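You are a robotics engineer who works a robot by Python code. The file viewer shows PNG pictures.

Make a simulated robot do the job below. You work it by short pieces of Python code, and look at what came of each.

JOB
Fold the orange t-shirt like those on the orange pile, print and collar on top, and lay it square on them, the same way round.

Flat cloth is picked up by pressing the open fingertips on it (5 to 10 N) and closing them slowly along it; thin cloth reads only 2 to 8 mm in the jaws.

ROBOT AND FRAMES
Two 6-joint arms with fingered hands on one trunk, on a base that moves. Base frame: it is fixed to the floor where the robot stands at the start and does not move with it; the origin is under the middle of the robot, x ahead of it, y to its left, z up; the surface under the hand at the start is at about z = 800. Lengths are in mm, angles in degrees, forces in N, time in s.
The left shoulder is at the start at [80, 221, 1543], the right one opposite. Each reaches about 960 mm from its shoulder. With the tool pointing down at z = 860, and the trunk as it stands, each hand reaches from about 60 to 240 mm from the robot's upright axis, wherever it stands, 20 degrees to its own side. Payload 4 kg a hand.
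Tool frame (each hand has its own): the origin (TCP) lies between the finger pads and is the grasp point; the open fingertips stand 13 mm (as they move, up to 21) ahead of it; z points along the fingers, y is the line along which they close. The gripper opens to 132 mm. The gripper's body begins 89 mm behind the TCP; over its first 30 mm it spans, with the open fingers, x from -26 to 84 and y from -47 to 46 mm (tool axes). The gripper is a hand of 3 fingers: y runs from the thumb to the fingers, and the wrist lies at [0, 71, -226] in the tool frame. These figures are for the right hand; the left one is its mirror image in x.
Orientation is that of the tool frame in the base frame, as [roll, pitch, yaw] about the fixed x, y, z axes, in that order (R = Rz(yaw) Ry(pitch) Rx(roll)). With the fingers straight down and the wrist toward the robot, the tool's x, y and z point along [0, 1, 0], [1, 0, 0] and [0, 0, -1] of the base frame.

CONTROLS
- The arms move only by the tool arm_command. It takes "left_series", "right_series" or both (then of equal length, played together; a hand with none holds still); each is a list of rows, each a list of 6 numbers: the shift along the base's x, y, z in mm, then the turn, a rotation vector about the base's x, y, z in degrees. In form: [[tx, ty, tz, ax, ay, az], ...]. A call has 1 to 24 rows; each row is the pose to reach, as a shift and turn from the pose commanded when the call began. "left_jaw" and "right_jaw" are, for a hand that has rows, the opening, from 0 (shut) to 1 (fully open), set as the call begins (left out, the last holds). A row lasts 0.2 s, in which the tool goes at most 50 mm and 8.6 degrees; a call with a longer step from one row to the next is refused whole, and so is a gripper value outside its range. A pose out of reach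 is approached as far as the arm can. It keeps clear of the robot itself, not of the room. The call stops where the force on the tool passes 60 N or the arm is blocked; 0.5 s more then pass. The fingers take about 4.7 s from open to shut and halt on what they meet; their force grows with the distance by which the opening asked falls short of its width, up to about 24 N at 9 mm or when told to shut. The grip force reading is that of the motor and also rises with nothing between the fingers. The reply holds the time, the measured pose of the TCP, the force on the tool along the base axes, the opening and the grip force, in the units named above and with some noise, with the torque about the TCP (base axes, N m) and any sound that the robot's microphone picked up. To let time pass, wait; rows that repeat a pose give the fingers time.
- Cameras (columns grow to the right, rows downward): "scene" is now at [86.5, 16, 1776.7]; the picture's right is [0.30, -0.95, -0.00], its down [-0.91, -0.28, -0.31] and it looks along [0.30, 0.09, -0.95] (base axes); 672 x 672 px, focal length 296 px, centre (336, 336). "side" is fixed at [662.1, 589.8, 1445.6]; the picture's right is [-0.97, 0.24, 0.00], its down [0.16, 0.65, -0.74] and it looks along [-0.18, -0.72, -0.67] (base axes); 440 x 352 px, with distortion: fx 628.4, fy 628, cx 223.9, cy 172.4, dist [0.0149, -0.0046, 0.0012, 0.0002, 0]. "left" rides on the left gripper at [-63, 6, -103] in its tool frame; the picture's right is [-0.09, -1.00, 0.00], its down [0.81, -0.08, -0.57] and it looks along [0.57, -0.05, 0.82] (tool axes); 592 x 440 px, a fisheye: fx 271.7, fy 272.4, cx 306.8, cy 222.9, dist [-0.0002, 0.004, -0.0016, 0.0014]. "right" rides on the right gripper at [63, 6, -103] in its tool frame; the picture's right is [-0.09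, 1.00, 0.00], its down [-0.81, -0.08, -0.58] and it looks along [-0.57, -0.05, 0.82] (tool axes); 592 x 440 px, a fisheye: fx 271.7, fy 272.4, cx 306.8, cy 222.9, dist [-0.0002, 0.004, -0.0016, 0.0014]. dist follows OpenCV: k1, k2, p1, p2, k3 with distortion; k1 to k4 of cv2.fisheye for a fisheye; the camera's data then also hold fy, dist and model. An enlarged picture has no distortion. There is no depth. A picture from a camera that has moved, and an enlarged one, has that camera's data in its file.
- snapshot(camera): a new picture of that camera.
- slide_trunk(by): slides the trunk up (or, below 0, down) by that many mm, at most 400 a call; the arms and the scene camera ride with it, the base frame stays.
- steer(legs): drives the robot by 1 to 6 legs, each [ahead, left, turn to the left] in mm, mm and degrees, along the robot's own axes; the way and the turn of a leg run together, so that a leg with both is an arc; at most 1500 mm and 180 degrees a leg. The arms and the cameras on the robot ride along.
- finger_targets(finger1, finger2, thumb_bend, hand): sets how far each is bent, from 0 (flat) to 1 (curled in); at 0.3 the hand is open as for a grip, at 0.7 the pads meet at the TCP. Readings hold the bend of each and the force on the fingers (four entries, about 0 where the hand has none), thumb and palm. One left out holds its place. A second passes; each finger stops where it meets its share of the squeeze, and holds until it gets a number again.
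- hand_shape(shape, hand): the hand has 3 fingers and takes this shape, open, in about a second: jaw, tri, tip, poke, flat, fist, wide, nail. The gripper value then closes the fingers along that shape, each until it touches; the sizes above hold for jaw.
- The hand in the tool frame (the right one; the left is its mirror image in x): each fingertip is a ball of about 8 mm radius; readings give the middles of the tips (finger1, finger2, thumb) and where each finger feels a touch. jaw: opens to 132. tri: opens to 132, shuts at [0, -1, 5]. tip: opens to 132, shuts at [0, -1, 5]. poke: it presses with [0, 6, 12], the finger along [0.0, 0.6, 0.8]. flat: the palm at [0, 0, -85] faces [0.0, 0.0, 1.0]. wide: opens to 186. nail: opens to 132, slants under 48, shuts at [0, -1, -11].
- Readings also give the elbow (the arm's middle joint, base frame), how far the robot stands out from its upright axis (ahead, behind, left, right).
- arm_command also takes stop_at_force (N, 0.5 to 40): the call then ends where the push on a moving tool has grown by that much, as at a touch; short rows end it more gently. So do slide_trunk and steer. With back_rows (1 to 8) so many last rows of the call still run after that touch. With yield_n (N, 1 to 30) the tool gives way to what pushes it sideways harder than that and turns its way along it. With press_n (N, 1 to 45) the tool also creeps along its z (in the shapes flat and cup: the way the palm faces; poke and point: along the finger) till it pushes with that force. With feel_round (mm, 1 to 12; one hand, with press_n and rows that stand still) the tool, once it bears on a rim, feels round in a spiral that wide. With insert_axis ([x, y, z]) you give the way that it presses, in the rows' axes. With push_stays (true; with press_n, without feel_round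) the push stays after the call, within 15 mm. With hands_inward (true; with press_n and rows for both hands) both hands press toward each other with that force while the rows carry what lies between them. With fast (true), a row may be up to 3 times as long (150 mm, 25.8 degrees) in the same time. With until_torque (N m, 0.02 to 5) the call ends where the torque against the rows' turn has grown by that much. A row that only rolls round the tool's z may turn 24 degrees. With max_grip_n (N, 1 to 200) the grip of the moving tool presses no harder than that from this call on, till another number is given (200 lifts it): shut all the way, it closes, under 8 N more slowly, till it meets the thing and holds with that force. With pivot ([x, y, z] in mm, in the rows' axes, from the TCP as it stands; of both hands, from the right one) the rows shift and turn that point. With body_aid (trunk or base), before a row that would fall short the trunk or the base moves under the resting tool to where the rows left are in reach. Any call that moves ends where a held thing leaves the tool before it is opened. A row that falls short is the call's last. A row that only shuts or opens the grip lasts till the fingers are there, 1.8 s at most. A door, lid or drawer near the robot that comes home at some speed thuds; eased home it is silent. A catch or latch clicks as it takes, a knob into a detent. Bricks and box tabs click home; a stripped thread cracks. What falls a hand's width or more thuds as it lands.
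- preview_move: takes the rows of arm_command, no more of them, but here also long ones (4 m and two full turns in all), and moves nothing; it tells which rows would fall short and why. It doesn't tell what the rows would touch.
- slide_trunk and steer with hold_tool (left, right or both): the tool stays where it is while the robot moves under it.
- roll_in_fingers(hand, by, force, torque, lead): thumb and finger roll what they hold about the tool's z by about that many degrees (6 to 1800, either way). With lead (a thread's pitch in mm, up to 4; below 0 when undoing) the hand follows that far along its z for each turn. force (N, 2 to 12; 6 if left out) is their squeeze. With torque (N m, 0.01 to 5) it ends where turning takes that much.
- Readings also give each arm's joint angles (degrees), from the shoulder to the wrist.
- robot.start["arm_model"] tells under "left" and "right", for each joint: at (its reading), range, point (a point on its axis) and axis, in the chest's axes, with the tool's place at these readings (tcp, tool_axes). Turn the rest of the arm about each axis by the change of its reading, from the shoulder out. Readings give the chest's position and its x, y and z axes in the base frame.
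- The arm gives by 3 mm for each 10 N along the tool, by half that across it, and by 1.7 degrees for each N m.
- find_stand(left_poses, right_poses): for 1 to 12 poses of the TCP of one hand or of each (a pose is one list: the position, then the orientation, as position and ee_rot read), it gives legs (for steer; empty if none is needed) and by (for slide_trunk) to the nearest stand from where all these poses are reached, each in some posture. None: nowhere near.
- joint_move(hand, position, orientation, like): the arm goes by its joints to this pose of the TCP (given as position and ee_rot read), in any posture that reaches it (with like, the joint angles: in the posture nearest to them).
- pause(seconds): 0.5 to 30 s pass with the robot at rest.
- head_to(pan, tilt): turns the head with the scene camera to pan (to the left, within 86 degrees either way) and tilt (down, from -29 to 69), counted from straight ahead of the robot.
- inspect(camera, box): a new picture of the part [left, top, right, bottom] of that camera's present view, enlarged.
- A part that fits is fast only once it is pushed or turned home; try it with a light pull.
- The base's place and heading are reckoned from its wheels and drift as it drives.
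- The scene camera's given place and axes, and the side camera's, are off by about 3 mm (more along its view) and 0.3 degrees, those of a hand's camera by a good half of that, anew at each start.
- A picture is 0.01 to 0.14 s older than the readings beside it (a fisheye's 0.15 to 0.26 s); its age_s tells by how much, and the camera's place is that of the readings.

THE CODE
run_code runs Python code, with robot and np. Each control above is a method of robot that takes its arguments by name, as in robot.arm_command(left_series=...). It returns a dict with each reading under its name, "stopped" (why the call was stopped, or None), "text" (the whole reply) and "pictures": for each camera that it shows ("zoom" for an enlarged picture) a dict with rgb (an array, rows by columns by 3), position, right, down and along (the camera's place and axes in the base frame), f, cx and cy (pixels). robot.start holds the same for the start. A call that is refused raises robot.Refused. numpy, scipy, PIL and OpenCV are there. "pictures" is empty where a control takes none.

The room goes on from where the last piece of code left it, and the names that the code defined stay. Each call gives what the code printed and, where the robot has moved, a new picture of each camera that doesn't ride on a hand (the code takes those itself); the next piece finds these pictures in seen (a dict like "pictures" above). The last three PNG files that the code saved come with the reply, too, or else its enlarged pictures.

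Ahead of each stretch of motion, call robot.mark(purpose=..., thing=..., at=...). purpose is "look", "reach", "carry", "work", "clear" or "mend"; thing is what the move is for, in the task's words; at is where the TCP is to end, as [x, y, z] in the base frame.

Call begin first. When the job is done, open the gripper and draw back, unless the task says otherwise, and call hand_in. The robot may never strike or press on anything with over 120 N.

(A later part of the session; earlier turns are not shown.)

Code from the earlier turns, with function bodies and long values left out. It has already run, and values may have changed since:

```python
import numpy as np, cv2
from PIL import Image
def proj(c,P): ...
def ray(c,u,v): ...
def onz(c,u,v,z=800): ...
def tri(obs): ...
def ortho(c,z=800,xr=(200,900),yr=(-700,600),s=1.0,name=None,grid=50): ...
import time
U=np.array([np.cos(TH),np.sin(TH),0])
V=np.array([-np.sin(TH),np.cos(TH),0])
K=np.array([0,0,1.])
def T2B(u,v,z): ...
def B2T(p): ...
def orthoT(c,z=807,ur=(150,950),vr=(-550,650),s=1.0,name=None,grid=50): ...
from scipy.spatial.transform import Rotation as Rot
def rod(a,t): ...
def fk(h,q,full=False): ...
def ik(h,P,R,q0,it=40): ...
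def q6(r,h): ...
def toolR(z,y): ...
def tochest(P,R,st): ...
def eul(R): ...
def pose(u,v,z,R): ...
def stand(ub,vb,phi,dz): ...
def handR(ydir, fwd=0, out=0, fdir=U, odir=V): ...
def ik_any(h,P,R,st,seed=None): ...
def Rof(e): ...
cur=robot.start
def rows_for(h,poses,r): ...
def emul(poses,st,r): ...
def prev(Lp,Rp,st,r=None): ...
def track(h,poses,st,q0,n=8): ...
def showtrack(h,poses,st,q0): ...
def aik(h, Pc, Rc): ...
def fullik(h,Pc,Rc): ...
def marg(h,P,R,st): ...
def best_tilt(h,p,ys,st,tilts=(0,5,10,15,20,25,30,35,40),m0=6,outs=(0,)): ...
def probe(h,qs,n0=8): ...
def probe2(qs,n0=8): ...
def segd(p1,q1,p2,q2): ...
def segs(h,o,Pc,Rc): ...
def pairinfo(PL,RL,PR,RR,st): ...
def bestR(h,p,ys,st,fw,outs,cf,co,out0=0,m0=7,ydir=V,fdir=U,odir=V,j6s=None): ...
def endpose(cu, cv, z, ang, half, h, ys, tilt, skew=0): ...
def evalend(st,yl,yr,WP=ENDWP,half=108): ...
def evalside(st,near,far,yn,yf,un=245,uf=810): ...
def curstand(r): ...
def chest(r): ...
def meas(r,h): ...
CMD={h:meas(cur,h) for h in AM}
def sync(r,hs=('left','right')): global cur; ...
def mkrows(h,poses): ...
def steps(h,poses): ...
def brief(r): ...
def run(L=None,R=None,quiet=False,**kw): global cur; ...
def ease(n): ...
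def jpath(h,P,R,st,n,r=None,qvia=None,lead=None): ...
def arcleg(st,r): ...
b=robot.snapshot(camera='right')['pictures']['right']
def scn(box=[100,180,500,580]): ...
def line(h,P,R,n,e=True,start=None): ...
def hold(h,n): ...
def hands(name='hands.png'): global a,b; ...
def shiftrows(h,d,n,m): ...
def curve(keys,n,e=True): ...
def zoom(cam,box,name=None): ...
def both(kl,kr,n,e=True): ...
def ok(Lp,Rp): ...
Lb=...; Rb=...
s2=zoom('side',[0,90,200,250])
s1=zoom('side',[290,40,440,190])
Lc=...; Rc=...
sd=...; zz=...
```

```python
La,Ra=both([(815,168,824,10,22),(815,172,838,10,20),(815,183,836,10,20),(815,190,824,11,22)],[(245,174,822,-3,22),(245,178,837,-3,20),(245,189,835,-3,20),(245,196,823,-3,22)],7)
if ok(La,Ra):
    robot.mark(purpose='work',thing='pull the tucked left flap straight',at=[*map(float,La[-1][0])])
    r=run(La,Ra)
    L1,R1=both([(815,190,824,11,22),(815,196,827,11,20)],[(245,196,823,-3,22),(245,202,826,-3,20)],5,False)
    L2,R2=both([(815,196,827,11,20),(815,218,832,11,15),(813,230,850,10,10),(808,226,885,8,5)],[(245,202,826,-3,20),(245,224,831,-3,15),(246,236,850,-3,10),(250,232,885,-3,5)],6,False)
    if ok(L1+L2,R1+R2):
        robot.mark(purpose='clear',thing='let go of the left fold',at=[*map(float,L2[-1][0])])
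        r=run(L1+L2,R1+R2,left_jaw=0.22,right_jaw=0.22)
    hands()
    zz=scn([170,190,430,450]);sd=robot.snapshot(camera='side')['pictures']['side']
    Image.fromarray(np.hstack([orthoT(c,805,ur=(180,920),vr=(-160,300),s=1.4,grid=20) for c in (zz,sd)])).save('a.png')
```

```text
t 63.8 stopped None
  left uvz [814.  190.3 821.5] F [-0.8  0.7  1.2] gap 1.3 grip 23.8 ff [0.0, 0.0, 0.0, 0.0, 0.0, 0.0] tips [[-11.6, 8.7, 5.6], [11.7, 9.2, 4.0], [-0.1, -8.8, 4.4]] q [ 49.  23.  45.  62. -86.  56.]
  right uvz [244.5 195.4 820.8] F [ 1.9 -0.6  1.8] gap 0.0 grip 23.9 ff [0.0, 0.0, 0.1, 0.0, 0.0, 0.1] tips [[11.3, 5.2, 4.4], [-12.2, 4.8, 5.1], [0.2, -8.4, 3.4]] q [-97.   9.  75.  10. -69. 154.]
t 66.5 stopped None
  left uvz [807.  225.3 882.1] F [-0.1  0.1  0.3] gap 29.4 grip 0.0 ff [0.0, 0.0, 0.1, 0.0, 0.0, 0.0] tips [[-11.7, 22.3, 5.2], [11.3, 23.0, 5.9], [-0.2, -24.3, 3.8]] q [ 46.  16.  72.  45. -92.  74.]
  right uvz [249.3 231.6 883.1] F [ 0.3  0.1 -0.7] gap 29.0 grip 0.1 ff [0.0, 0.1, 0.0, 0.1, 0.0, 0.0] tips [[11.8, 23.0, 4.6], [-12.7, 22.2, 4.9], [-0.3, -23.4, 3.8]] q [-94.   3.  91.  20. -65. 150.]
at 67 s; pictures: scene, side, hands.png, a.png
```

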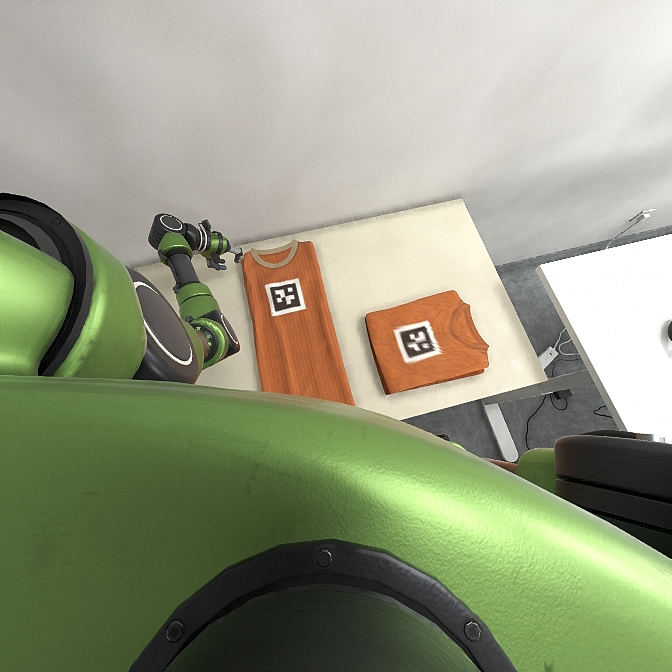

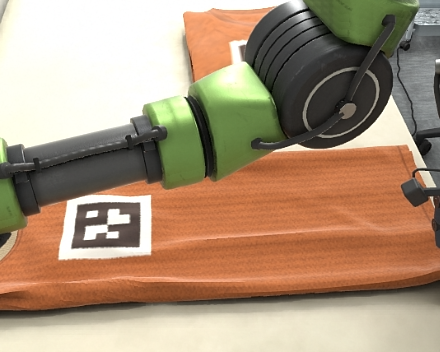

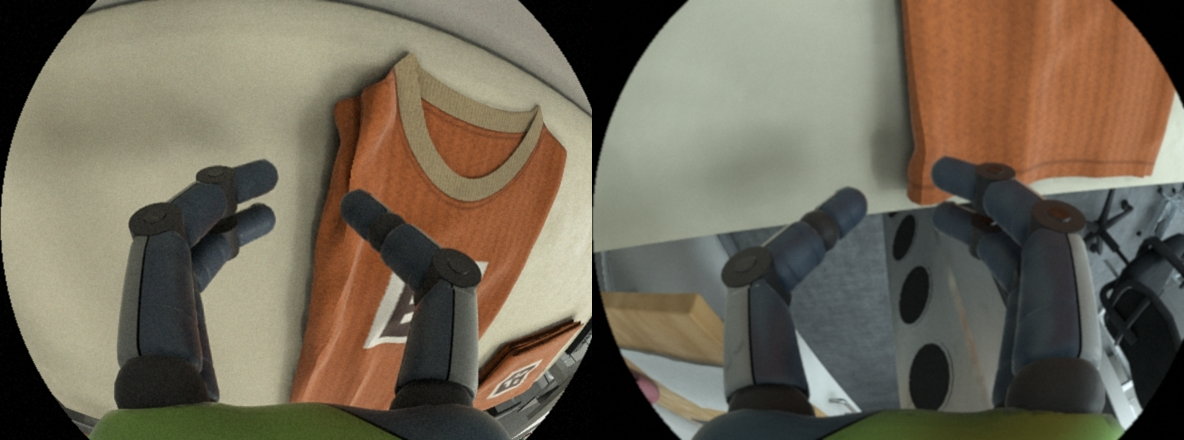

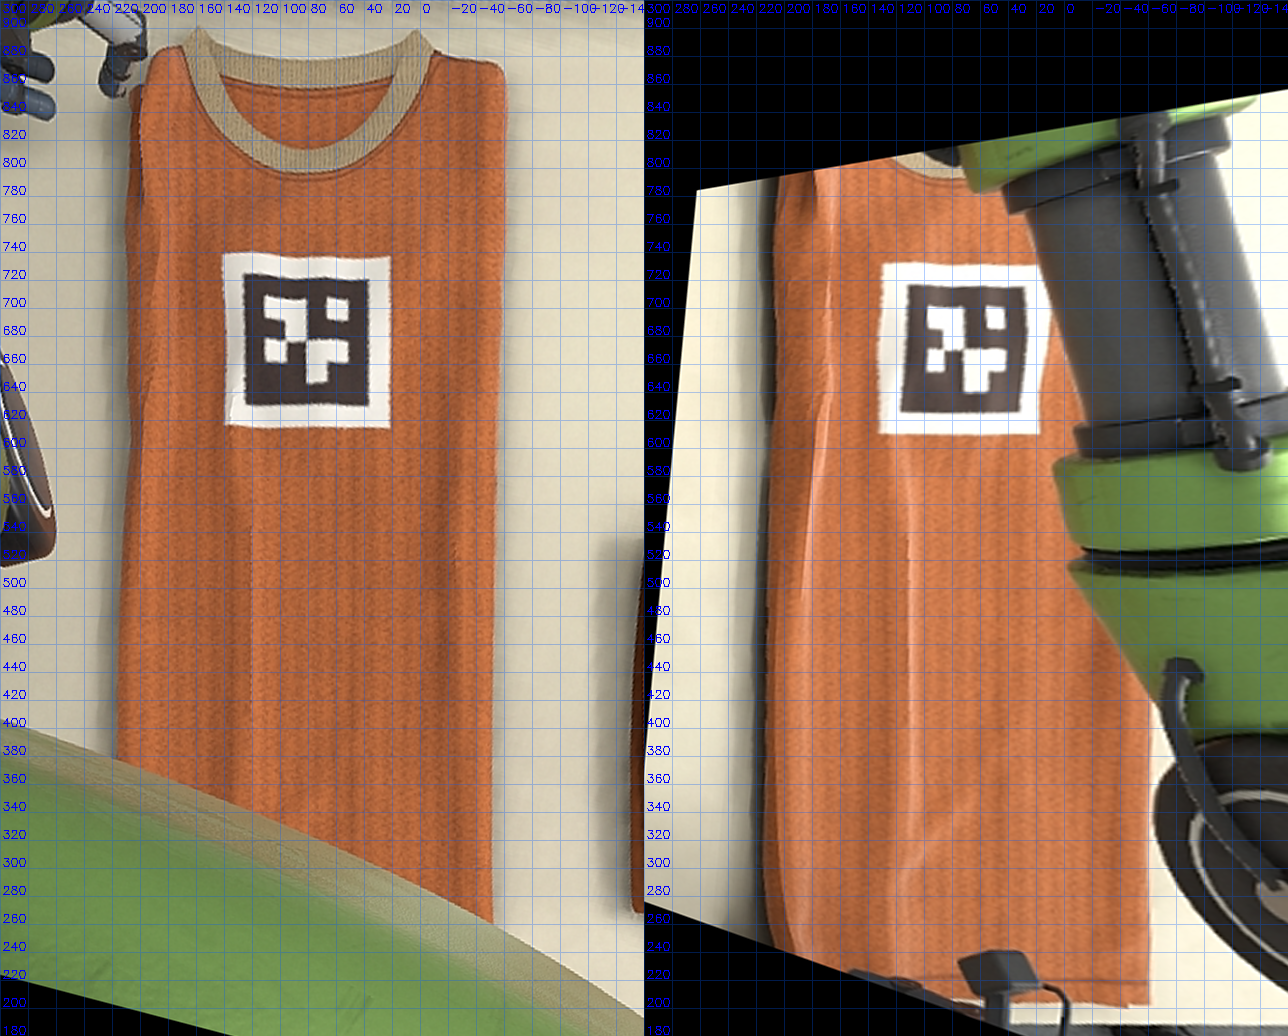

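```python
CU,CV,HALF=533,80,95
PU=402
PATH=[(CU,CV,820,0),(CU,CV,900,0),(CU,CV,990,0),(CU,CV,1080,0),(CU,CV-10,1165,-3),(CU-15,-80,1190,-25),(CU-50,-230,1195,-50),(PU+30,-400,1190,-75),(PU,-535,1175,-90),(PU,-440,1130,-90),(PU,-340,1030,-90),(PU,-250,930,-90),(PU,-180,852,-90)]
TILTS=np.arange(0,96,7.5)
def dp(h,ys,st,path=PATH,half=HALF,skews=(0,),j6s=None,idx0=0):
    n=len(path);S=[(t,s) for t in TILTS for s in skews];cost=np.full((n,len(S)),1e6);Q=np.zeros((n,len(S),6));PP={}
    for i,(cu,cv,z,ang) in enumerate(path):
        for k,(t,s) in enumerate(S):
            if z<825 and t>0: continue
            if i==n-1 and ang==-90 and not 30<=t<=62: continue
            p,R=endpose(cu,cv,z,ang,half,h,ys,t,s);m,o=marg(h,p,R,st)
            if m<4 or o['q'][4]>-12 or abs(o['q'][3])>140: continue
            if j6s and o['q'][5]*j6s<-90: continue
            want=0 if z<825 else (45 if i==n-1 else 35)
            cost[i,k]=abs(t-want)*(0.5 if i==n-1 else 0.05)+abs(s)*0.4+max(0,12-m)*0.8;Q[i,k]=o['q'];PP[i,k]=(p,R)
        if cost[i].min()>1e5: return None
    T=np.array([s[0] for s in S]);D=cost[0].copy();bk=[]
    for i in range(1,n):
        dq=np.abs(Q[i][None]-Q[i-1][:,None]).max(-1)
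        tr=D[:,None]+0.004*(T[None]-T[:,None])**2+np.where(dq>70,1e6,0)
        bk.append(tr.argmin(0));D=tr.min(0)+cost[i]
    k=D.argmin()
    if D[k]>1e5: return None
    ks=[k]
    for bb in bk[::-1]: ks.append(bb[ks[-1]])
    ks=ks[::-1]
    return D[k],[S[k] for k in ks],[PP[i,k] for i,k in enumerate(ks)],[Q[i,k] for i,k in enumerate(ks)]
t0=time.time();RES=[]
for ub in (0,40,80,120,160):
  for vb in (-100,-50,0,50,90):
    for phi in (-45,-32,-20,-10,0,10):
      if ub>158+45*np.cos(np.radians(phi))-125*abs(np.sin(np.radians(phi))): continue
      for dz in (42,0,-45):
        st=stand(ub,vb,phi,dz)
        SL={ys:dp('left',ys,st) for ys in (1,-1)}
        if not any(SL.values()): continue
        SR={ys:dp('right',ys,st) for ys in (1,-1)}
        for yl in SL:
          for yr in SR:
            if SL[yl] and SR[yr]:
                cl=min(pairinfo(*x,*y,st)[2] for x,y in zip(SL[yl][2],SR[yr][2]))
                RES.append((round(SL[yl][0]+SR[yr][0]),(ub,vb,phi,dz),yl,yr,round(cl),[int(s[0]) for s in SL[yl][1]],[int(s[0]) for s in SR[yr][1]],round(SL[yl][3][0][5]),round(SR[yr][3][0][5])))
RES.sort(key=lambda x:x[0]);print(len(RES),time.time()-t0)
for yl in (1,-1):
  for yr in (1,-1):
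    print(yl,yr)
    for r_ in [x for x in RES if x[2]==yl and x[3]==yr][:8]: print(r_)
```

```text
11 14.52573275566101
1 1
(55, (120, 0, 0, 42), 1, 1, 14, [0, 22, 37, 45, 52, 60, 60, 60, 67, 52, 45, 45, 45], [0, 22, 37, 52, 67, 82, 90, 90, 82, 75, 60, 52, 45], 6, 23)
(58, (160, 50, -10, 42), 1, 1, 14, [0, 22, 37, 60, 82, 82, 75, 67, 67, 52, 45, 45, 45], [0, 22, 37, 52, 67, 90, 90, 90, 82, 75, 60, 52, 45], 13, 20)
(64, (160, 0, -10, 42), 1, 1, 14, [0, 22, 37, 60, 90, 90, 75, 60, 52, 45, 37, 37, 45], [0, 22, 37, 52, 67, 82, 82, 90, 90, 75, 60, 52, 45], 5, 24)
1 -1
(37, (80, 90, -32, 42), 1, -1, 36, [0, 22, 37, 60, 82, 82, 67, 60, 60, 45, 37, 37, 45], [0, 15, 30, 37, 37, 37, 37, 37, 37, 37, 37, 37, 45], 10, -143)
(41, (40, 50, -20, 42), 1, -1, 19, [0, 22, 37, 45, 52, 60, 60, 67, 75, 60, 52, 45, 45], [0, 15, 30, 37, 37, 37, 37, 37, 37, 37, 30, 22, 37], 7, -131)
(42, (120, 90, -32, 42), 1, -1, 43, [0, 22, 45, 67, 90, 90, 75, 60, 52, 45, 37, 37, 45], [0, 15, 30, 37, 37, 37, 45, 37, 37, 37, 37, 30, 30], 11, -144)
(46, (80, 50, -20, 42), 1, -1, 23, [0, 22, 37, 60, 82, 82, 67, 60, 60, 45, 37, 37, 45], [0, 15, 30, 37, 37, 37, 45, 45, 37, 37, 30, 22, 30], 8, -133)
(47, (80, 50, -32, 42), 1, -1, 24, [0, 22, 37, 60, 90, 90, 75, 60, 52, 45, 37, 37, 45], [0, 15, 30, 37, 37, 37, 37, 37, 37, 37, 37, 30, 37], 3, -130)
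(50, (0, 50, -20, 0), 1, -1, 5, [0, 30, 45, 52, 60, 67, 67, 67, 75, 60, 52, 45, 45], [0, 15, 30, 37, 37, 37, 37, 37, 37, 37, 30, 22, 30], 7, -141)
(51, (120, 50, -32, 42), 1, -1, 30, [0, 22, 45, 67, 82, 90, 75, 60, 52, 45, 37, 37, 45], [0, 15, 30, 37, 37, 37, 45, 37, 37, 37, 30, 22, 30], 4, -135)
(52, (120, 90, -20, 42), 1, -1, 42, [0, 22, 37, 60, 82, 82, 75, 75, 75, 60, 52, 45, 45], [0, 15, 30, 37, 45, 52, 52, 52, 45, 37, 37, 30, 30], 15, -141)
-1 1
-1 -1
at 67 s; pictures: none, as the robot has not moved
```

```python
ZP2=zoom('scene',[355,275,505,425]);orthoT(ZP2,830,ur=(220,600),vr=(-550,-100),s=2.2,grid=20,name='b.png')
orthoT(zoom('scene',[235,280,365,410]),810,ur=(400,660),vr=(-100,260),s=3,grid=20,name='a.png')
orthoT(b,803,ur=(160,340),vr=(-100,280),s=2.5,grid=20,name='c.png')
print(cur['trunk travel left (down, up)'],curstand(cur))
ST=curstand(cur);ST2=(*ST[:3],42);DZ=42-ST[3]
def yawR(yaw,tilt=0,az=0):
    y=np.cos(np.radians(yaw))*U+np.sin(np.radians(yaw))*V;d=np.cos(np.radians(az))*U+np.sin(np.radians(az))*V
    return rod(np.cross(-K,d),np.radians(tilt))@toolR(-K,y)
def blend(h,P1,yaw0,yaw1,n,R0,P0,tb,az,zb=0,tp=(0,1),ty=(0,1),bow=np.zeros(3)):
    out=[];Rres=Rot.from_matrix(R0@yawR(yaw0).T).as_rotvec()
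    for t in ease(n):
        s=np.clip((t-tp[0])/(tp[1]-tp[0]),0,1);w=np.clip((t-ty[0])/(ty[1]-ty[0]),0,1)
        R=Rot.from_rotvec(Rres*(1-t)).as_matrix()@yawR(yaw0+(yaw1-yaw0)*w,tb*np.sin(np.pi*t),az)
        out.append((P0+(P1-P0)*s+(zb*K+bow)*np.sin(np.pi*t),R))
    return out
Lt=blend('left',T2B(530,178,850),90,0,24,CMD['left'][1],CMD['left'][0]+DZ*K,12,0)
Rt=blend('right',T2B(530,-19,850),-90,180,24,CMD['right'][1],CMD['right'][0]+DZ*K,22,35)
for x,y in list(zip(Lt,Rt))[1::2]:
    pi=pairinfo(*x,*y,ST2);print(B2T(x[0]).round(0),B2T(y[0]).round(0),pi and (pi[0]['q'].round(0),pi[1]['q'].round(0),round(pi[2])))
```

```text
[-750.0, 90.0] (128.5, 32.9, -41.2, -44.90000000000009)
[794. 224. 966.] [264. 219. 966.] (array([ 47.,  14.,  74.,  44., -95.,  69.]), array([-91.,   2.,  91.,  28., -68., 130.]), 43)
[775. 220. 957.] [284. 202. 957.] (array([ 47.,  11.,  77.,  43., -96.,  63.]), array([-86.,   2.,  90.,  35., -76., 106.]), 15)
[752. 216. 947.] [307. 181. 947.] (array([ 46.,   7.,  81.,  40., -98.,  55.]), array([-82.,   3.,  87.,  36., -87.,  81.]), -9)
[726. 212. 936.] [333. 158. 936.] (array([  46.,    3.,   84.,   37., -100.,   47.]), array([-79.,   4.,  84.,  28., -98.,  55.]), -22)
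[698. 207. 924.] [361. 133. 924.] (array([  45.,   -0.,   86.,   32., -102.,   40.]), array([ -77.,    6.,   81.,   14., -105.,   28.]), -22)
[669. 202. 911.] [390. 107. 911.] (array([  43.,   -4.,   88.,   27., -104.,   32.]), array([ -76.,    7.,   78.,   -4., -106.,    0.]), -14)
[640. 197. 898.] [419.  80. 898.] (array([  41.,   -6.,   89.,   22., -105.,   26.]), array([-75.,   7.,  74., -22., -99., -26.]), -3)
[612. 192. 886.] [447.  55. 886.] (array([  38.,   -8.,   89.,   16., -107.,   20.]), array([-73.,   7.,  71., -36., -87., -49.]), 16)
[586. 188. 875.] [473.  32. 875.] (array([  36.,   -9.,   88.,   12., -109.,   15.]), array([-69.,   6.,  69., -44., -71., -71.]), 39)
[563. 184. 865.] [496.  11. 865.] (array([  33.,   -9.,   86.,    8., -111.,   10.]), array([-64.,   7.,  67., -44., -56., -93.]), 61)
[544. 180. 856.] [516.  -6. 856.] (array([  31.,   -9.,   84.,    5., -113.,    7.]), array([ -59.,    8.,   64.,  -37.,  -43., -118.]), 61)
[530. 178. 850.] [530. -19. 850.] (array([  29.,  -10.,   83.,    2., -114.,    4.]), array([ -54.,   11.,   60.,  -25.,  -36., -142.]), 60)
at 67 s; pictures: b.png, a.png, c.png
```

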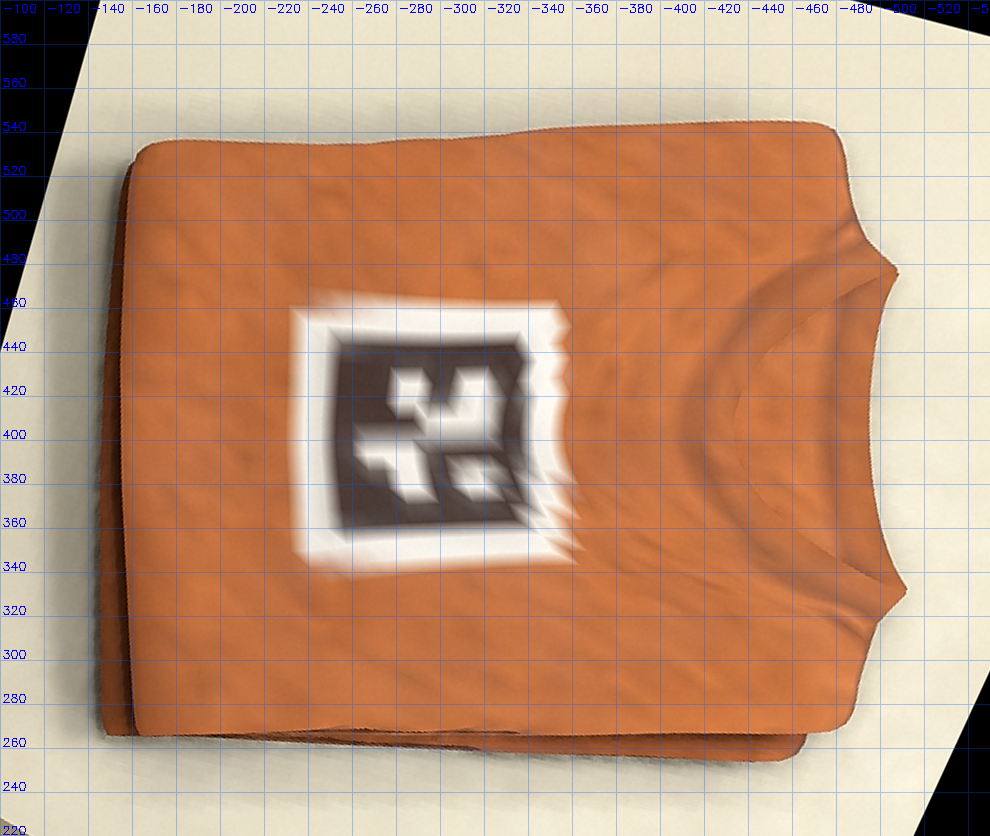

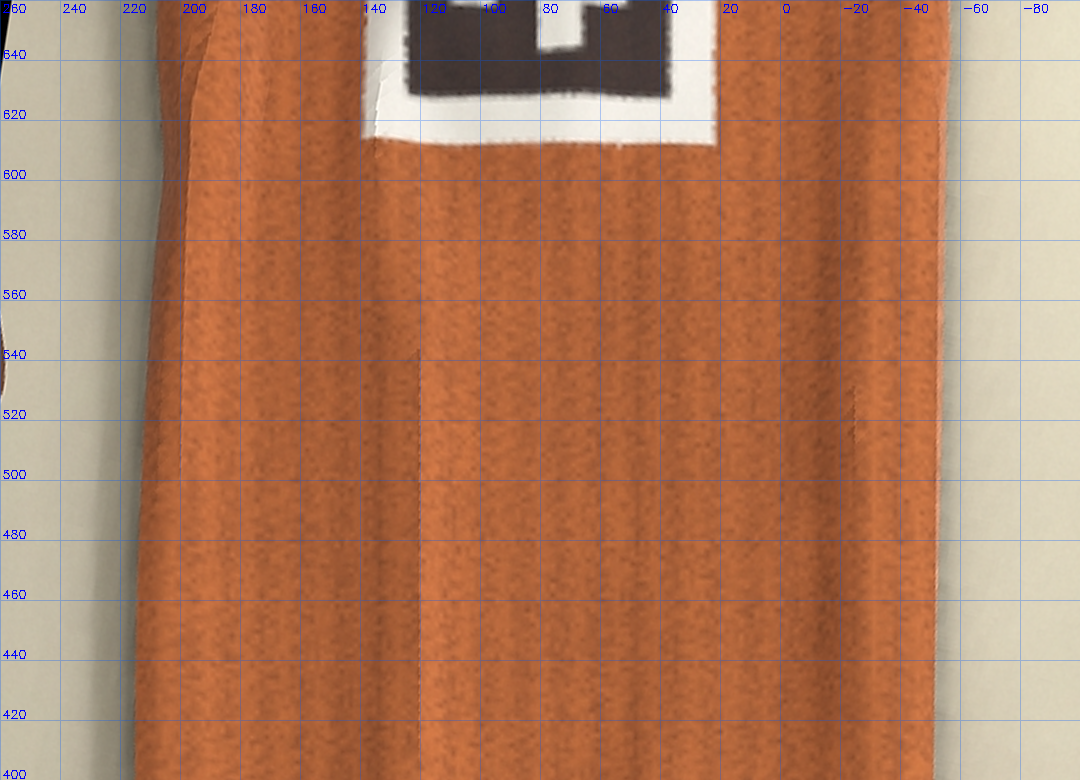

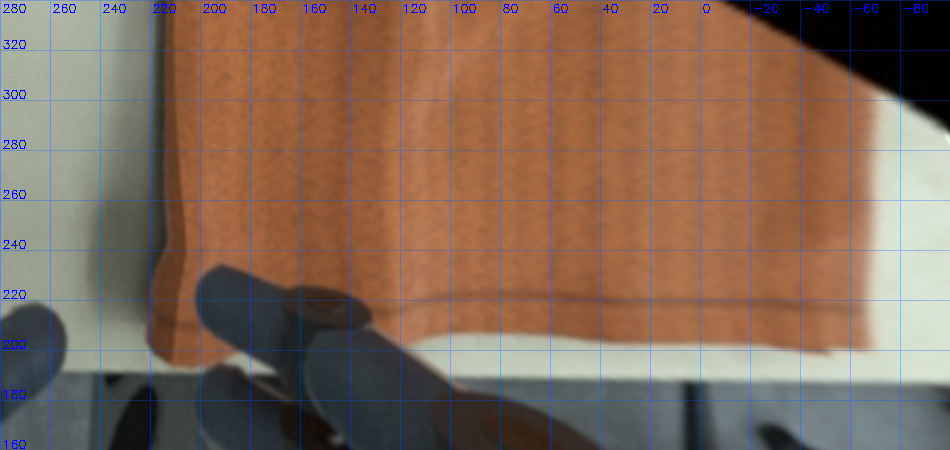

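```python
PLk=T2B(532.5,172,838);PRk=T2B(529.5,-13,838)
best=None
for tl in (0.0,0.15,0.3,0.4):
  for bw in (0,40,80,120):
    for tr in (0.7,0.85,1.0):
      for tb in (15,22):
        Lt=blend('left',PLk,90,-1,24,CMD['left'][1],CMD['left'][0]+DZ*K,10,0,tp=(tl,1))
        Rt=blend('right',PRk,-90,179,24,CMD['right'][1],CMD['right'][0]+DZ*K,tb,35,bow=-bw*V,tp=(0,tr),zb=25 if tr<1 else 0)
        ps=[pairinfo(*x,*y,ST2) for x,y in zip(Lt,Rt)]
        if any(p is None for p in ps): continue
        cl=min(p[2] for p in ps);j5=min(min(p[0]['q'][4],p[1]['q'][4]) for p in ps)
        if cl>25 and j5>-113: print(tl,bw,tr,tb,round(cl),round(j5),round(min(p[1]['q'][4] for p in ps)))
```

```text
0.0 80 0.7 22 36 -111 -109
0.0 80 0.85 22 33 -111 -110
0.0 80 1.0 22 34 -111 -107
0.0 120 0.7 22 47 -111 -110
0.0 120 0.85 22 46 -111 -111
0.0 120 1.0 22 47 -111 -108
0.15 40 0.7 15 30 -113 -113
0.15 40 0.7 22 45 -111 -108
0.15 40 0.85 22 28 -111 -109
0.15 80 0.7 22 48 -111 -109
0.15 80 0.85 22 48 -111 -110
0.15 80 1.0 22 48 -111 -107
0.15 120 0.7 22 48 -111 -110
0.15 120 0.85 22 48 -111 -111
0.15 120 1.0 22 48 -111 -108
0.3 0 0.7 22 34 -111 -106
0.3 40 0.7 15 45 -113 -113
0.3 40 0.7 22 48 -111 -108
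0.3 40 0.85 22 41 -111 -109
0.3 40 1.0 22 29 -111 -106
0.3 80 0.7 22 48 -111 -109
0.3 80 0.85 22 48 -111 -110
0.3 80 1.0 22 48 -111 -107
0.3 120 0.7 22 48 -111 -110
0.3 120 0.85 22 48 -111 -111
0.3 120 1.0 22 48 -111 -108
0.4 0 0.7 15 26 -112 -111
0.4 0 0.7 22 42 -112 -106
0.4 40 0.7 15 45 -113 -113
0.4 40 0.7 22 48 -112 -108
0.4 40 0.85 22 48 -112 -109
0.4 40 1.0 22 39 -112 -106
0.4 80 0.7 22 48 -112 -109
0.4 80 0.85 22 48 -112 -110
0.4 80 1.0 22 48 -112 -107
0.4 120 0.7 22 48 -112 -110
0.4 120 0.85 22 48 -112 -111
0.4 120 1.0 22 48 -112 -108
at 67 s; pictures: none, as the robot has not moved
```

```python
PLk=T2B(532.5,172,843);PRk=T2B(529.5,-13,843)
robot.mark(purpose='reach',thing='middle of the folded strip of the t-shirt',at=[*map(float,T2B(532.5,172,820))])
r=robot.slide_trunk(by=float(DZ));sync(r);print(curstand(r))
Lt=blend('left',PLk,90,-1,24,CMD['left'][1],CMD['left'][0],10,0,tp=(0.2,1))
Rt=blend('right',PRk,-90,179,24,CMD['right'][1],CMD['right'][0],22,35,bow=-50*V,tp=(0,0.82),zb=25)
pv=robot.preview_move(left_series=mkrows('left',Lt),right_series=mkrows('right',Rt));print(pv['text'][:700],steps('left',Lt),steps('right',Rt))
if 'every row' in pv['text']:
    r=run(Lt,Rt,left_jaw=0.52,right_jaw=0.52,fast=True)
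    hands()
```

```text
(128.5, 32.9, -41.2, 42.5)
right hand would fall short: row 16, 17, 18, 19, 20, 21, 22, 23, 24 (row 16: joint 6 at its end (1 is at the shoulder); short by 5.0 mm and 101.0 degrees; another posture of the arm reaches the last pose; with body_aid the robot looks for a place from which the rows are in reach)
left fingertips at the last pose, as now bent (base frame): [[572.0, 72.0, 839.0], [577.0, 96.0, 839.0], [529.0, 92.0, 839.0]]
right fingertips at the last pose, as now bent (base frame): [[496.0, -103.0, 839.0], [501.0, -80.0, 839.0], [543.0, -100.0, 840.0]] (np.float64(19.943012210335223), np.float64(4.838629833116988)) (np.float64(25.89796572002783), np.float64(13.950952453255784))
at 68 s; pictures: scene, side
```

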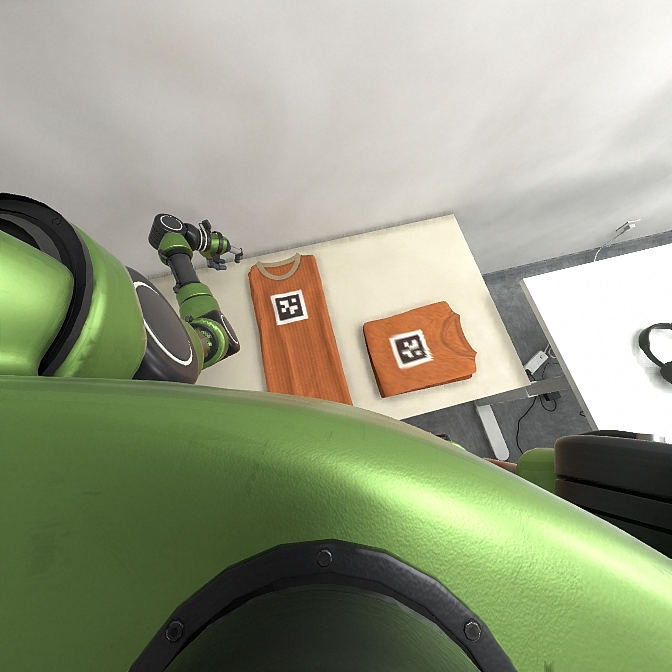

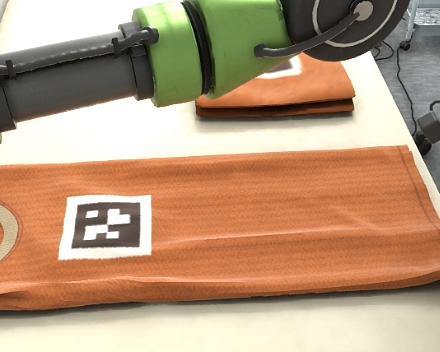

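```python
def mkrows(h,poses):
    P0,R0=CMD[h];out=[];pr=np.zeros(3)
    for P,R in poses:
        rv=np.degrees(Rot.from_matrix(R@R0.T).as_rotvec());n=np.linalg.norm(rv)
        if n>1e-6:
            alt=rv*(n-360)/n
            if np.linalg.norm(alt-pr)<np.linalg.norm(rv-pr): rv=alt
        pr=rv;out.append([*map(float,P-P0),*map(float,rv)])
    return out
rr=np.array(mkrows('right',Rt));print(np.linalg.norm(np.diff(rr[:,3:],axis=0),axis=1).round(1))
pv=robot.preview_move(left_series=mkrows('left',Lt),right_series=mkrows('right',Rt));print(pv['text'][:700])
if 'every row' in pv['text']:
    r=run(Lt,Rt,left_jaw=0.52,right_jaw=0.52,fast=True)
    hands()
```

```text
[ 7.8  9.  10.1 11.  11.8 12.5 13.  13.5 13.8 14.  14.1 14.2 14.1 14.
 13.8 13.4 12.9 12.3 11.5 10.6  9.6  8.5  7.2]
every row is in reach
left fingertips at the last pose, as now bent (base frame): [[572.0, 72.0, 839.0], [577.0, 96.0, 839.0], [529.0, 92.0, 839.0]]
right fingertips at the last pose, as now bent (base frame): [[496.0, -103.0, 839.0], [501.0, -80.0, 839.0], [543.0, -100.0, 840.0]]
t 74.1 stopped None
  left uvz [532.6 171.8 844.1] F [ 0.8  1.3 -1. ] gap 68.6 grip 0.0 ff [0.1, 0.0, 0.1, 0.1, 0.1, 0.0] tips [[-11.5, 41.4, 5.0], [12.3, 42.0, 4.9], [-0.3, -42.8, 4.5]] q [  27.   -9.   82.    3. -112.    4.]
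  right uvz [529.1 -14.1 844.2] F [ 0.3  0.2 -0.6] gap 68.3 grip 0.1 ff [0.0, 0.0, 0.0, 0.1, 0.1, 0.0] tips [[12.5, 42.1, 4.7], [-12.1, 41.5, 6.7], [-0.4, -42.9, 4.2]] q [ -55.   11.   59.  -27.  -35. -138.]
at 74 s; pictures: scene, side, hands.png
```

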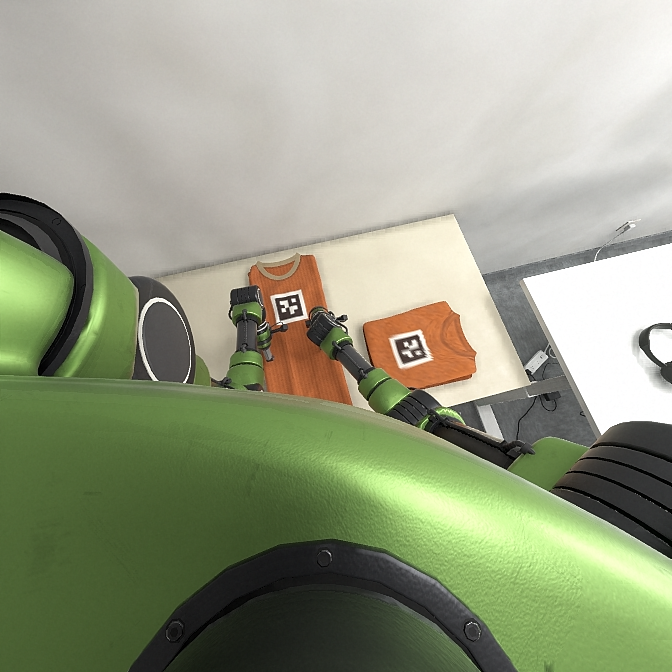

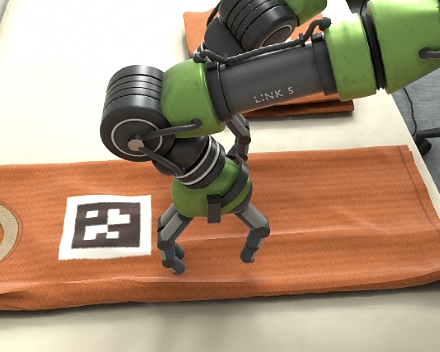

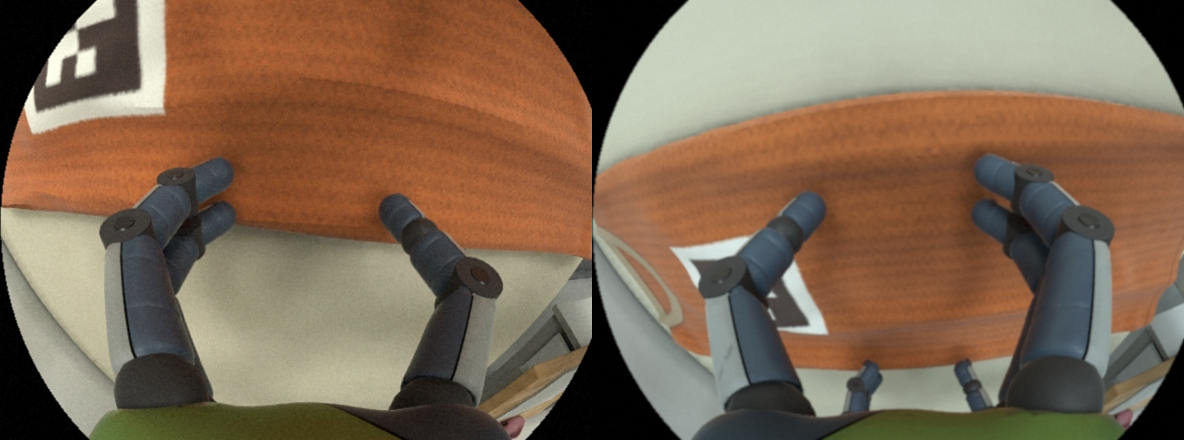

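```python
ST=curstand(cur);HALF=92.5
PATH=[(531,79.5,820,-1),(531,79.5,900,-1),(533,79,990,-1),(537,75,1080,-2),(540,55,1160,-6),(530,-50,1185,-25),(490,-230,1190,-52),(440,-420,1180,-78),(402,-545,1160,-90),(402,-490,1122,-90),(402,-405,1095,-90),(402,-325,1040,-90),(402,-255,965,-90),(402,-203,895,-90),(402,-178,852,-90)]
for h,ys in (('left',1),('right',-1)):
    print(h,list(range(0,100,10)))
    for cu,cv,z,ang in PATH:
        print((cu,cv,z,ang),[int(marg(h,*endpose(cu,cv,z,ang,HALF,h,ys,t),ST)[0]) for t in range(0,100,10)])
```

```text
left [0, 10, 20, 30, 40, 50, 60, 70, 80, 90]
(531, 79.5, 820, -1) [6, 15, 26, 39, 37, 34, 33, 35, 33, 15]
(531, 79.5, 900, -1) [-7, 2, 13, 27, 31, 27, 25, 25, 27, 31]
(533, 79, 990, -1) [-21, -12, 0, 13, 22, 22, 19, 17, 18, 21]
(537, 75, 1080, -2) [-37, -28, -16, -2, 7, 8, 10, 12, 11, 13]
(540, 55, 1160, -6) [-51, -43, -33, -20, -4, -3, -2, 1, 7, 9]
(530, -50, 1185, -25) [-54, -47, -39, -28, -14, -1, -1, 1, 5, 11]
(490, -230, 1190, -52) [-46, -40, -34, -25, -15, -2, 11, 15, 17, 21]
(440, -420, 1180, -78) [-99, -14, -13, -8, -1, 8, 19, 32, 46, 50]
(402, -545, 1160, -90) [-99, -99, -99, -99, 7, 23, 32, 36, 37, 35]
(402, -490, 1122, -90) [-99, -99, -99, 11, 17, 24, 34, 45, 45, 42]
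(402, -405, 1095, -90) [-99, 0, 0, 3, 10, 20, 31, 43, 56, 54]
(402, -325, 1040, -90) [-7, -6, -1, 5, 13, 24, 36, 49, 58, 55]
(402, -255, 965, -90) [-3, 0, 5, 13, 23, 34, 46, 58, 53, 45]
(402, -203, 895, -90) [5, 9, 15, 24, 34, 46, 52, 47, 40, 28]
(402, -178, 852, -90) [12, 16, 23, 32, 42, 47, 44, 37, 27, 9]
right [0, 10, 20, 30, 40, 50, 60, 70, 80, 90]
(531, 79.5, 820, -1) [21, 25, 24, 19, 6, -99, -99, -99, -99, -99]
(531, 79.5, 900, -1) [26, 38, 46, 44, 40, 31, 16, -99, -99, -99]
(533, 79, 990, -1) [19, 26, 38, 44, 42, 39, 36, 24, 16, -99]
(537, 75, 1080, -2) [15, 20, 27, 38, 40, 40, 38, 32, 21, 12]
(540, 55, 1160, -6) [13, 16, 21, 26, 27, 30, 35, 38, 29, 17]
(530, -50, 1185, -25) [18, 18, 17, 17, 19, 22, 28, 34, 38, 26]
(490, -230, 1190, -52) [12, 10, 9, 10, 13, 17, 23, 29, 37, 30]
(440, -420, 1180, -78) [16, 14, 13, 13, 16, 20, 26, 33, 39, 29]
(402, -545, 1160, -90) [22, 24, 22, 23, 25, 29, 34, 41, 37, 26]
(402, -490, 1122, -90) [24, 22, 22, 23, 27, 32, 38, 38, 32, 25]
(402, -405, 1095, -90) [19, 19, 20, 24, 28, 27, 23, 18, 14, 8]
(402, -325, 1040, -90) [23, 24, 22, 18, 13, 8, 4, 0, -5, -10]
(402, -255, 965, -90) [25, 20, 14, 7, 1, -3, -8, -13, -18, -99]
(402, -203, 895, -90) [26, 18, 11, 4, -1, -6, -9, -99, -99, -99]
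(402, -178, 852, -90) [27, 20, 12, 6, 1, -6, -99, -99, -99, -99]
at 74 s; pictures: none, as the robot has not moved
```

```python
def endrows(keys,n,e=True):
    c=curve(keys,n,e)
    return [endpose(*k[:4],k[6],'left',1,k[4]) for k in c],[endpose(*k[:4],k[6],'right',-1,k[5]) for k in c]
def chk(Lp,Rp):
    ml=[marg('left',*p,ST)[0] for p in Lp];mr=[marg('right',*p,ST)[0] for p in Rp]
    ps=[pairinfo(*x,*y,ST) for x,y in zip(Lp,Rp)]
    print('L',np.round(ml).astype(int).tolist());print('R',np.round(mr).astype(int).tolist());print('clear',[p and round(p[2]) for p in ps])
H=93
KLIFT=[(531,79.5,820,-1,0,0,H),(532,79.5,870,-1,13,10,H),(538,79.5,940,-1,27,22,H),(552,79,1020,-1,42,36,H),(575,76,1100,-2,58,50,H),(595,68,1165,-4,70,60,H)]
KCARRY=[KLIFT[-1],(595,-20,1185,-16,72,62,H),(540,-220,1188,-48,66,56,H),(455,-420,1178,-78,58,50,H),(402,-545,1160,-90,48,42,H)]
KDR=[KCARRY[-1],(402,-490,1122,-90,46,40,H),(402,-405,1095,-90,44,38,H),(402,-325,1040,-90,42,34,H),(402,-255,965,-90,38,29,H),(402,-203,895,-90,36,28,H),(402,-178,852,-90,35,28,H)]
AL=[];AR=[]
for kk,n,m in ((KLIFT,18,6),(KCARRY,24,7),(KDR,24,8)):
    Lp,Rp=endrows(kk,n);chk(Lp,Rp);Lp,Rp=endrows(kk,m,False);AL+=Lp;AR+=Rp
print(robot.preview_move(left_series=mkrows('left',AL),right_series=mkrows('right',AR))['text'][:900])
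```

```text
L [8, 9, 10, 12, 13, 15, 17, 20, 22, 18, 15, 12, 10, 8, 6, 5, 4, 3]
R [27, 33, 39, 44, 47, 47, 47, 46, 45, 45, 44, 44, 44, 44, 44, 43, 42, 42]
clear [49, 49, 49, 49, 49, 49, 49, 49, 49, 49, 49, 49, 49, 50, 50, 50, 50, 50]
L [3, 3, 3, 4, 5, 6, 7, 9, 11, 14, 17, 20, 19, 18, 17, 17, 17, 18, 18, 19, 20, 22, 24, 21]
R [41, 39, 38, 36, 35, 34, 32, 31, 29, 27, 26, 25, 24, 23, 23, 23, 23, 23, 23, 24, 24, 25, 25, 26]
clear [50, 50, 50, 50, 50, 50, 50, 50, 50, 50, 50, 50, 50, 50, 50, 50, 50, 49, 49, 49, 49, 49, 49, 49]
L [23, 24, 23, 22, 20, 18, 16, 15, 14, 14, 15, 16, 17, 18, 19, 21, 23, 25, 27, 30, 32, 34, 36, 37]
R [26, 27, 27, 27, 27, 27, 27, 27, 28, 25, 21, 17, 14, 12, 10, 9, 8, 7, 6, 6, 6, 6, 7, 7]
clear [49, 49, 49, 48, 45, 42, 38, 34, 32, 29, 28, 26, 25, 24, 24, 24, 25, 27, 29, 32, 35, 38, 41, 44]
left hand would fall short: row 2, 3, 4, 5, 6, 7, 8, 9, 10, 11, 12, 13, 14, 15, 16, 17, 18, 19, 20, 21 (row 2: the arm would meet the robot's body; short by 21.0 mm and 4.0 degrees; the last pose is in reach with the trunk moved by -100.0 mm; with body_aid the robot looks for a place from which the rows are in reach)
left fingertips at the last pose, as now bent (base frame): [[444.0, -287.0, 873.0], [467.0, -291.0, 873.0], [466.0, -220.0, 824.0]]
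right fingertips at the last pose, as now bent (base frame): [[270.0, -188.0, 829.0], [294.0, -193.0, 828.0], [271.0, -264.0, 870.0]]
at 74 s; pictures: scene, side
```

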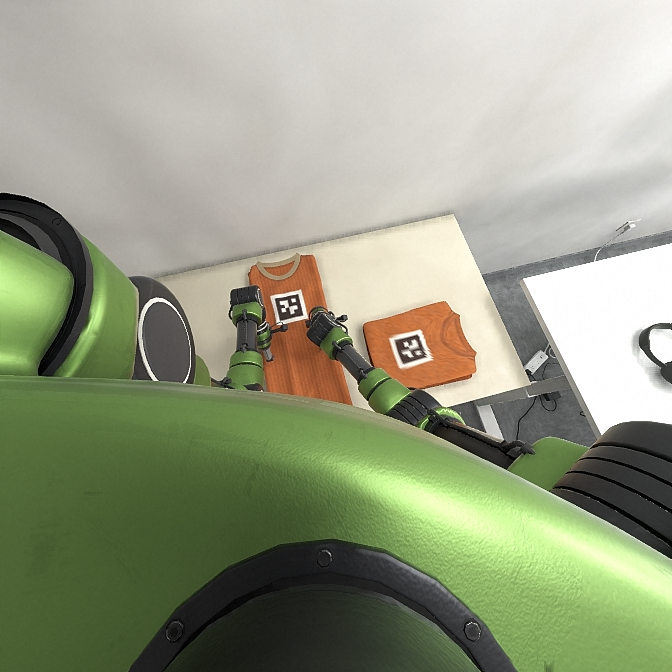

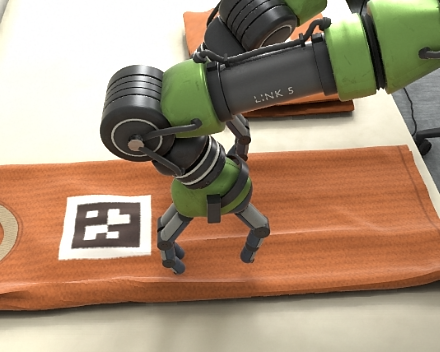

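```python
def cold(E):
    dx=max(0,E[0]-(-51));dy=max(0,abs(E[1])-125);return np.hypot(dx,dy)
for i,(x,y) in enumerate(zip(AL,AR)):
    ol=marg('left',*x,ST)[1];orr=marg('right',*y,ST)[1]
    print(i+1,B2T(x[0]).round(0),ol['E'].round(0),round(cold(ol['E'])),ol['q'].round(0),orr['E'].round(0),round(cold(orr['E'])))
print('per-row preview')
for i in range(6):
    print(i+1,robot.preview_move(left_series=mkrows('left',AL[:i+1]),right_series=mkrows('right',AR[:i+1]))['text'][:260].split('\n')[0])
```

```text
1 [534. 172. 879.] [  -7.  181. -365.] 71 [  27.  -20.   98.    2. -104.    5.] [ 107. -168. -371.] 164
2 [539. 172. 938.] [ -54.  160. -349.] 35 [ 26. -28. 113.   1. -99.   6.] [  86. -200. -376.] 156
3 [549. 172. 996.] [ -90.  147. -330.] 22 [ 24. -35. 125.   0. -93.   7.] [  74. -221. -376.] 158
4 [ 563.  171. 1053.] [-119.  140. -313.] 15 [ 23. -40. 133.  -1. -85.   8.] [  68. -232. -376.] 160
5 [ 581.  168. 1109.] [-138.  138. -300.] 13 [ 21. -43. 139.  -3. -77.   9.] [  67. -235. -376.] 161
6 [ 601.  161. 1165.] [-146.  139. -294.] 14 [ 20. -45. 144.  -4. -70.   8.] [  69. -231. -376.] 160
7 [ 621.   66. 1185.] [-115.  214. -326.] 89 [  2. -36. 143.  -8. -76.  14.] [  53. -255. -374.] 166
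8 [ 626.  -33. 1187.] [ -48.  238. -356.] 114 [ -8. -25. 138.  -5. -84.   9.] [  36. -272. -371.] 171
9 [ 612. -137. 1188.] [  31.  234. -374.] 136 [-17. -13. 131.  -2. -92.   3.] [  18. -283. -367.] 173
10 [ 593. -242. 1186.] [ 109.  206. -374.] 179 [-24.  -0. 120.   1. -97.  -3.] [   3. -280. -365.] 164
11 [ 563. -346. 1181.] [ 179.  161. -356.] 233 [-30.  13. 105.   4. -98.  -9.] [  -8. -265. -365.] 147
12 [ 530. -448. 1174.] [ 243.  100. -314.] 294 [-36.  27.  84.   4. -97. -14.] [  -4. -240. -368.] 124
13 [ 495. -545. 1160.] [ 304.   21. -222.] 355 [-41.  48.  48.   2. -89. -17.] [  26. -219. -373.] 121
14 [ 495. -495. 1124.] [ 277.   53. -269.] 328 [-40.  38.  61.   2. -93. -18.] [  -3. -229. -368.] 114
15 [ 495. -436. 1105.] [ 243.   89. -309.] 294 [-38.  29.  74.   2. -99. -19.] [ -20. -250. -363.] 129
16 [ 495. -380. 1082.] [ 209.  122. -337.] 260 [ -36.   20.   84.    1. -101.  -21.] [ -18. -274. -361.] 152
17 [ 495. -330. 1044.] [ 177.  152. -355.] 229 [-34.  13.  88.   1. -99. -24.] [  -5. -287. -362.] 169
18 [ 495. -286. 1002.] [ 151.  173. -365.] 207 [-32.   8.  88.  -0. -97. -26.] [  13. -289. -365.] 176
19 [ 495. -246.  954.] [ 130.  188. -371.] 192 [-30.   4.  86.  -1. -92. -27.] [  33. -280. -369.] 176
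20 [ 495. -210.  905.] [ 114.  200. -374.] 181 [-28.   1.  81.  -2. -86. -29.] [  55. -257. -374.] 169
21 [ 495. -178.  852.] [ 109.  204. -374.] 178 [-26.  -0.  73.  -3. -78. -31.] [  76. -217. -376.] 157
per-row preview
1 every row is in reach
2 left hand would fall short: row 2 (row 2: the arm would meet the robot's body; short by 21.0 mm and 4.0 degrees; no clear posture reaches the last pose from here; it does with the base 71.0 mm ahead and 71.0 to the left; it does with the tool turned by [11.0, 
3 left hand would fall short: row 2, 3 (row 2: the arm would meet the robot's body; short by 21.0 mm and 4.0 degrees; no clear posture reaches the last pose from here; it does with the base 71.0 mm ahead and 71.0 to the left; it does with the tool turned by [3.0
4 left hand would fall short: row 2, 3, 4 (row 2: the arm would meet the robot's body; short by 21.0 mm and 4.0 degrees; no clear posture reaches the last pose from here; it does with the base 71.0 mm ahead and 71.0 to the left; it does with the tool turned by [
5 left hand would fall short: row 2, 3, 4, 5 (row 2: the arm would meet the robot's body; short by 21.0 mm and 4.0 degrees; no clear posture reaches the last pose from here; it does with the base 100.0 mm ahead and 0.0 to the left; it does with the tool turned b
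6 left hand would fall short: row 2, 3, 4, 5, 6 (row 2: the arm would meet the robot's body; short by 21.0 mm and 4.0 degrees; no clear posture reaches the last pose from here; it does with the base 71.0 mm ahead and 71.0 to the left; it does with the tool turne
at 74 s; pictures: scene, side
```

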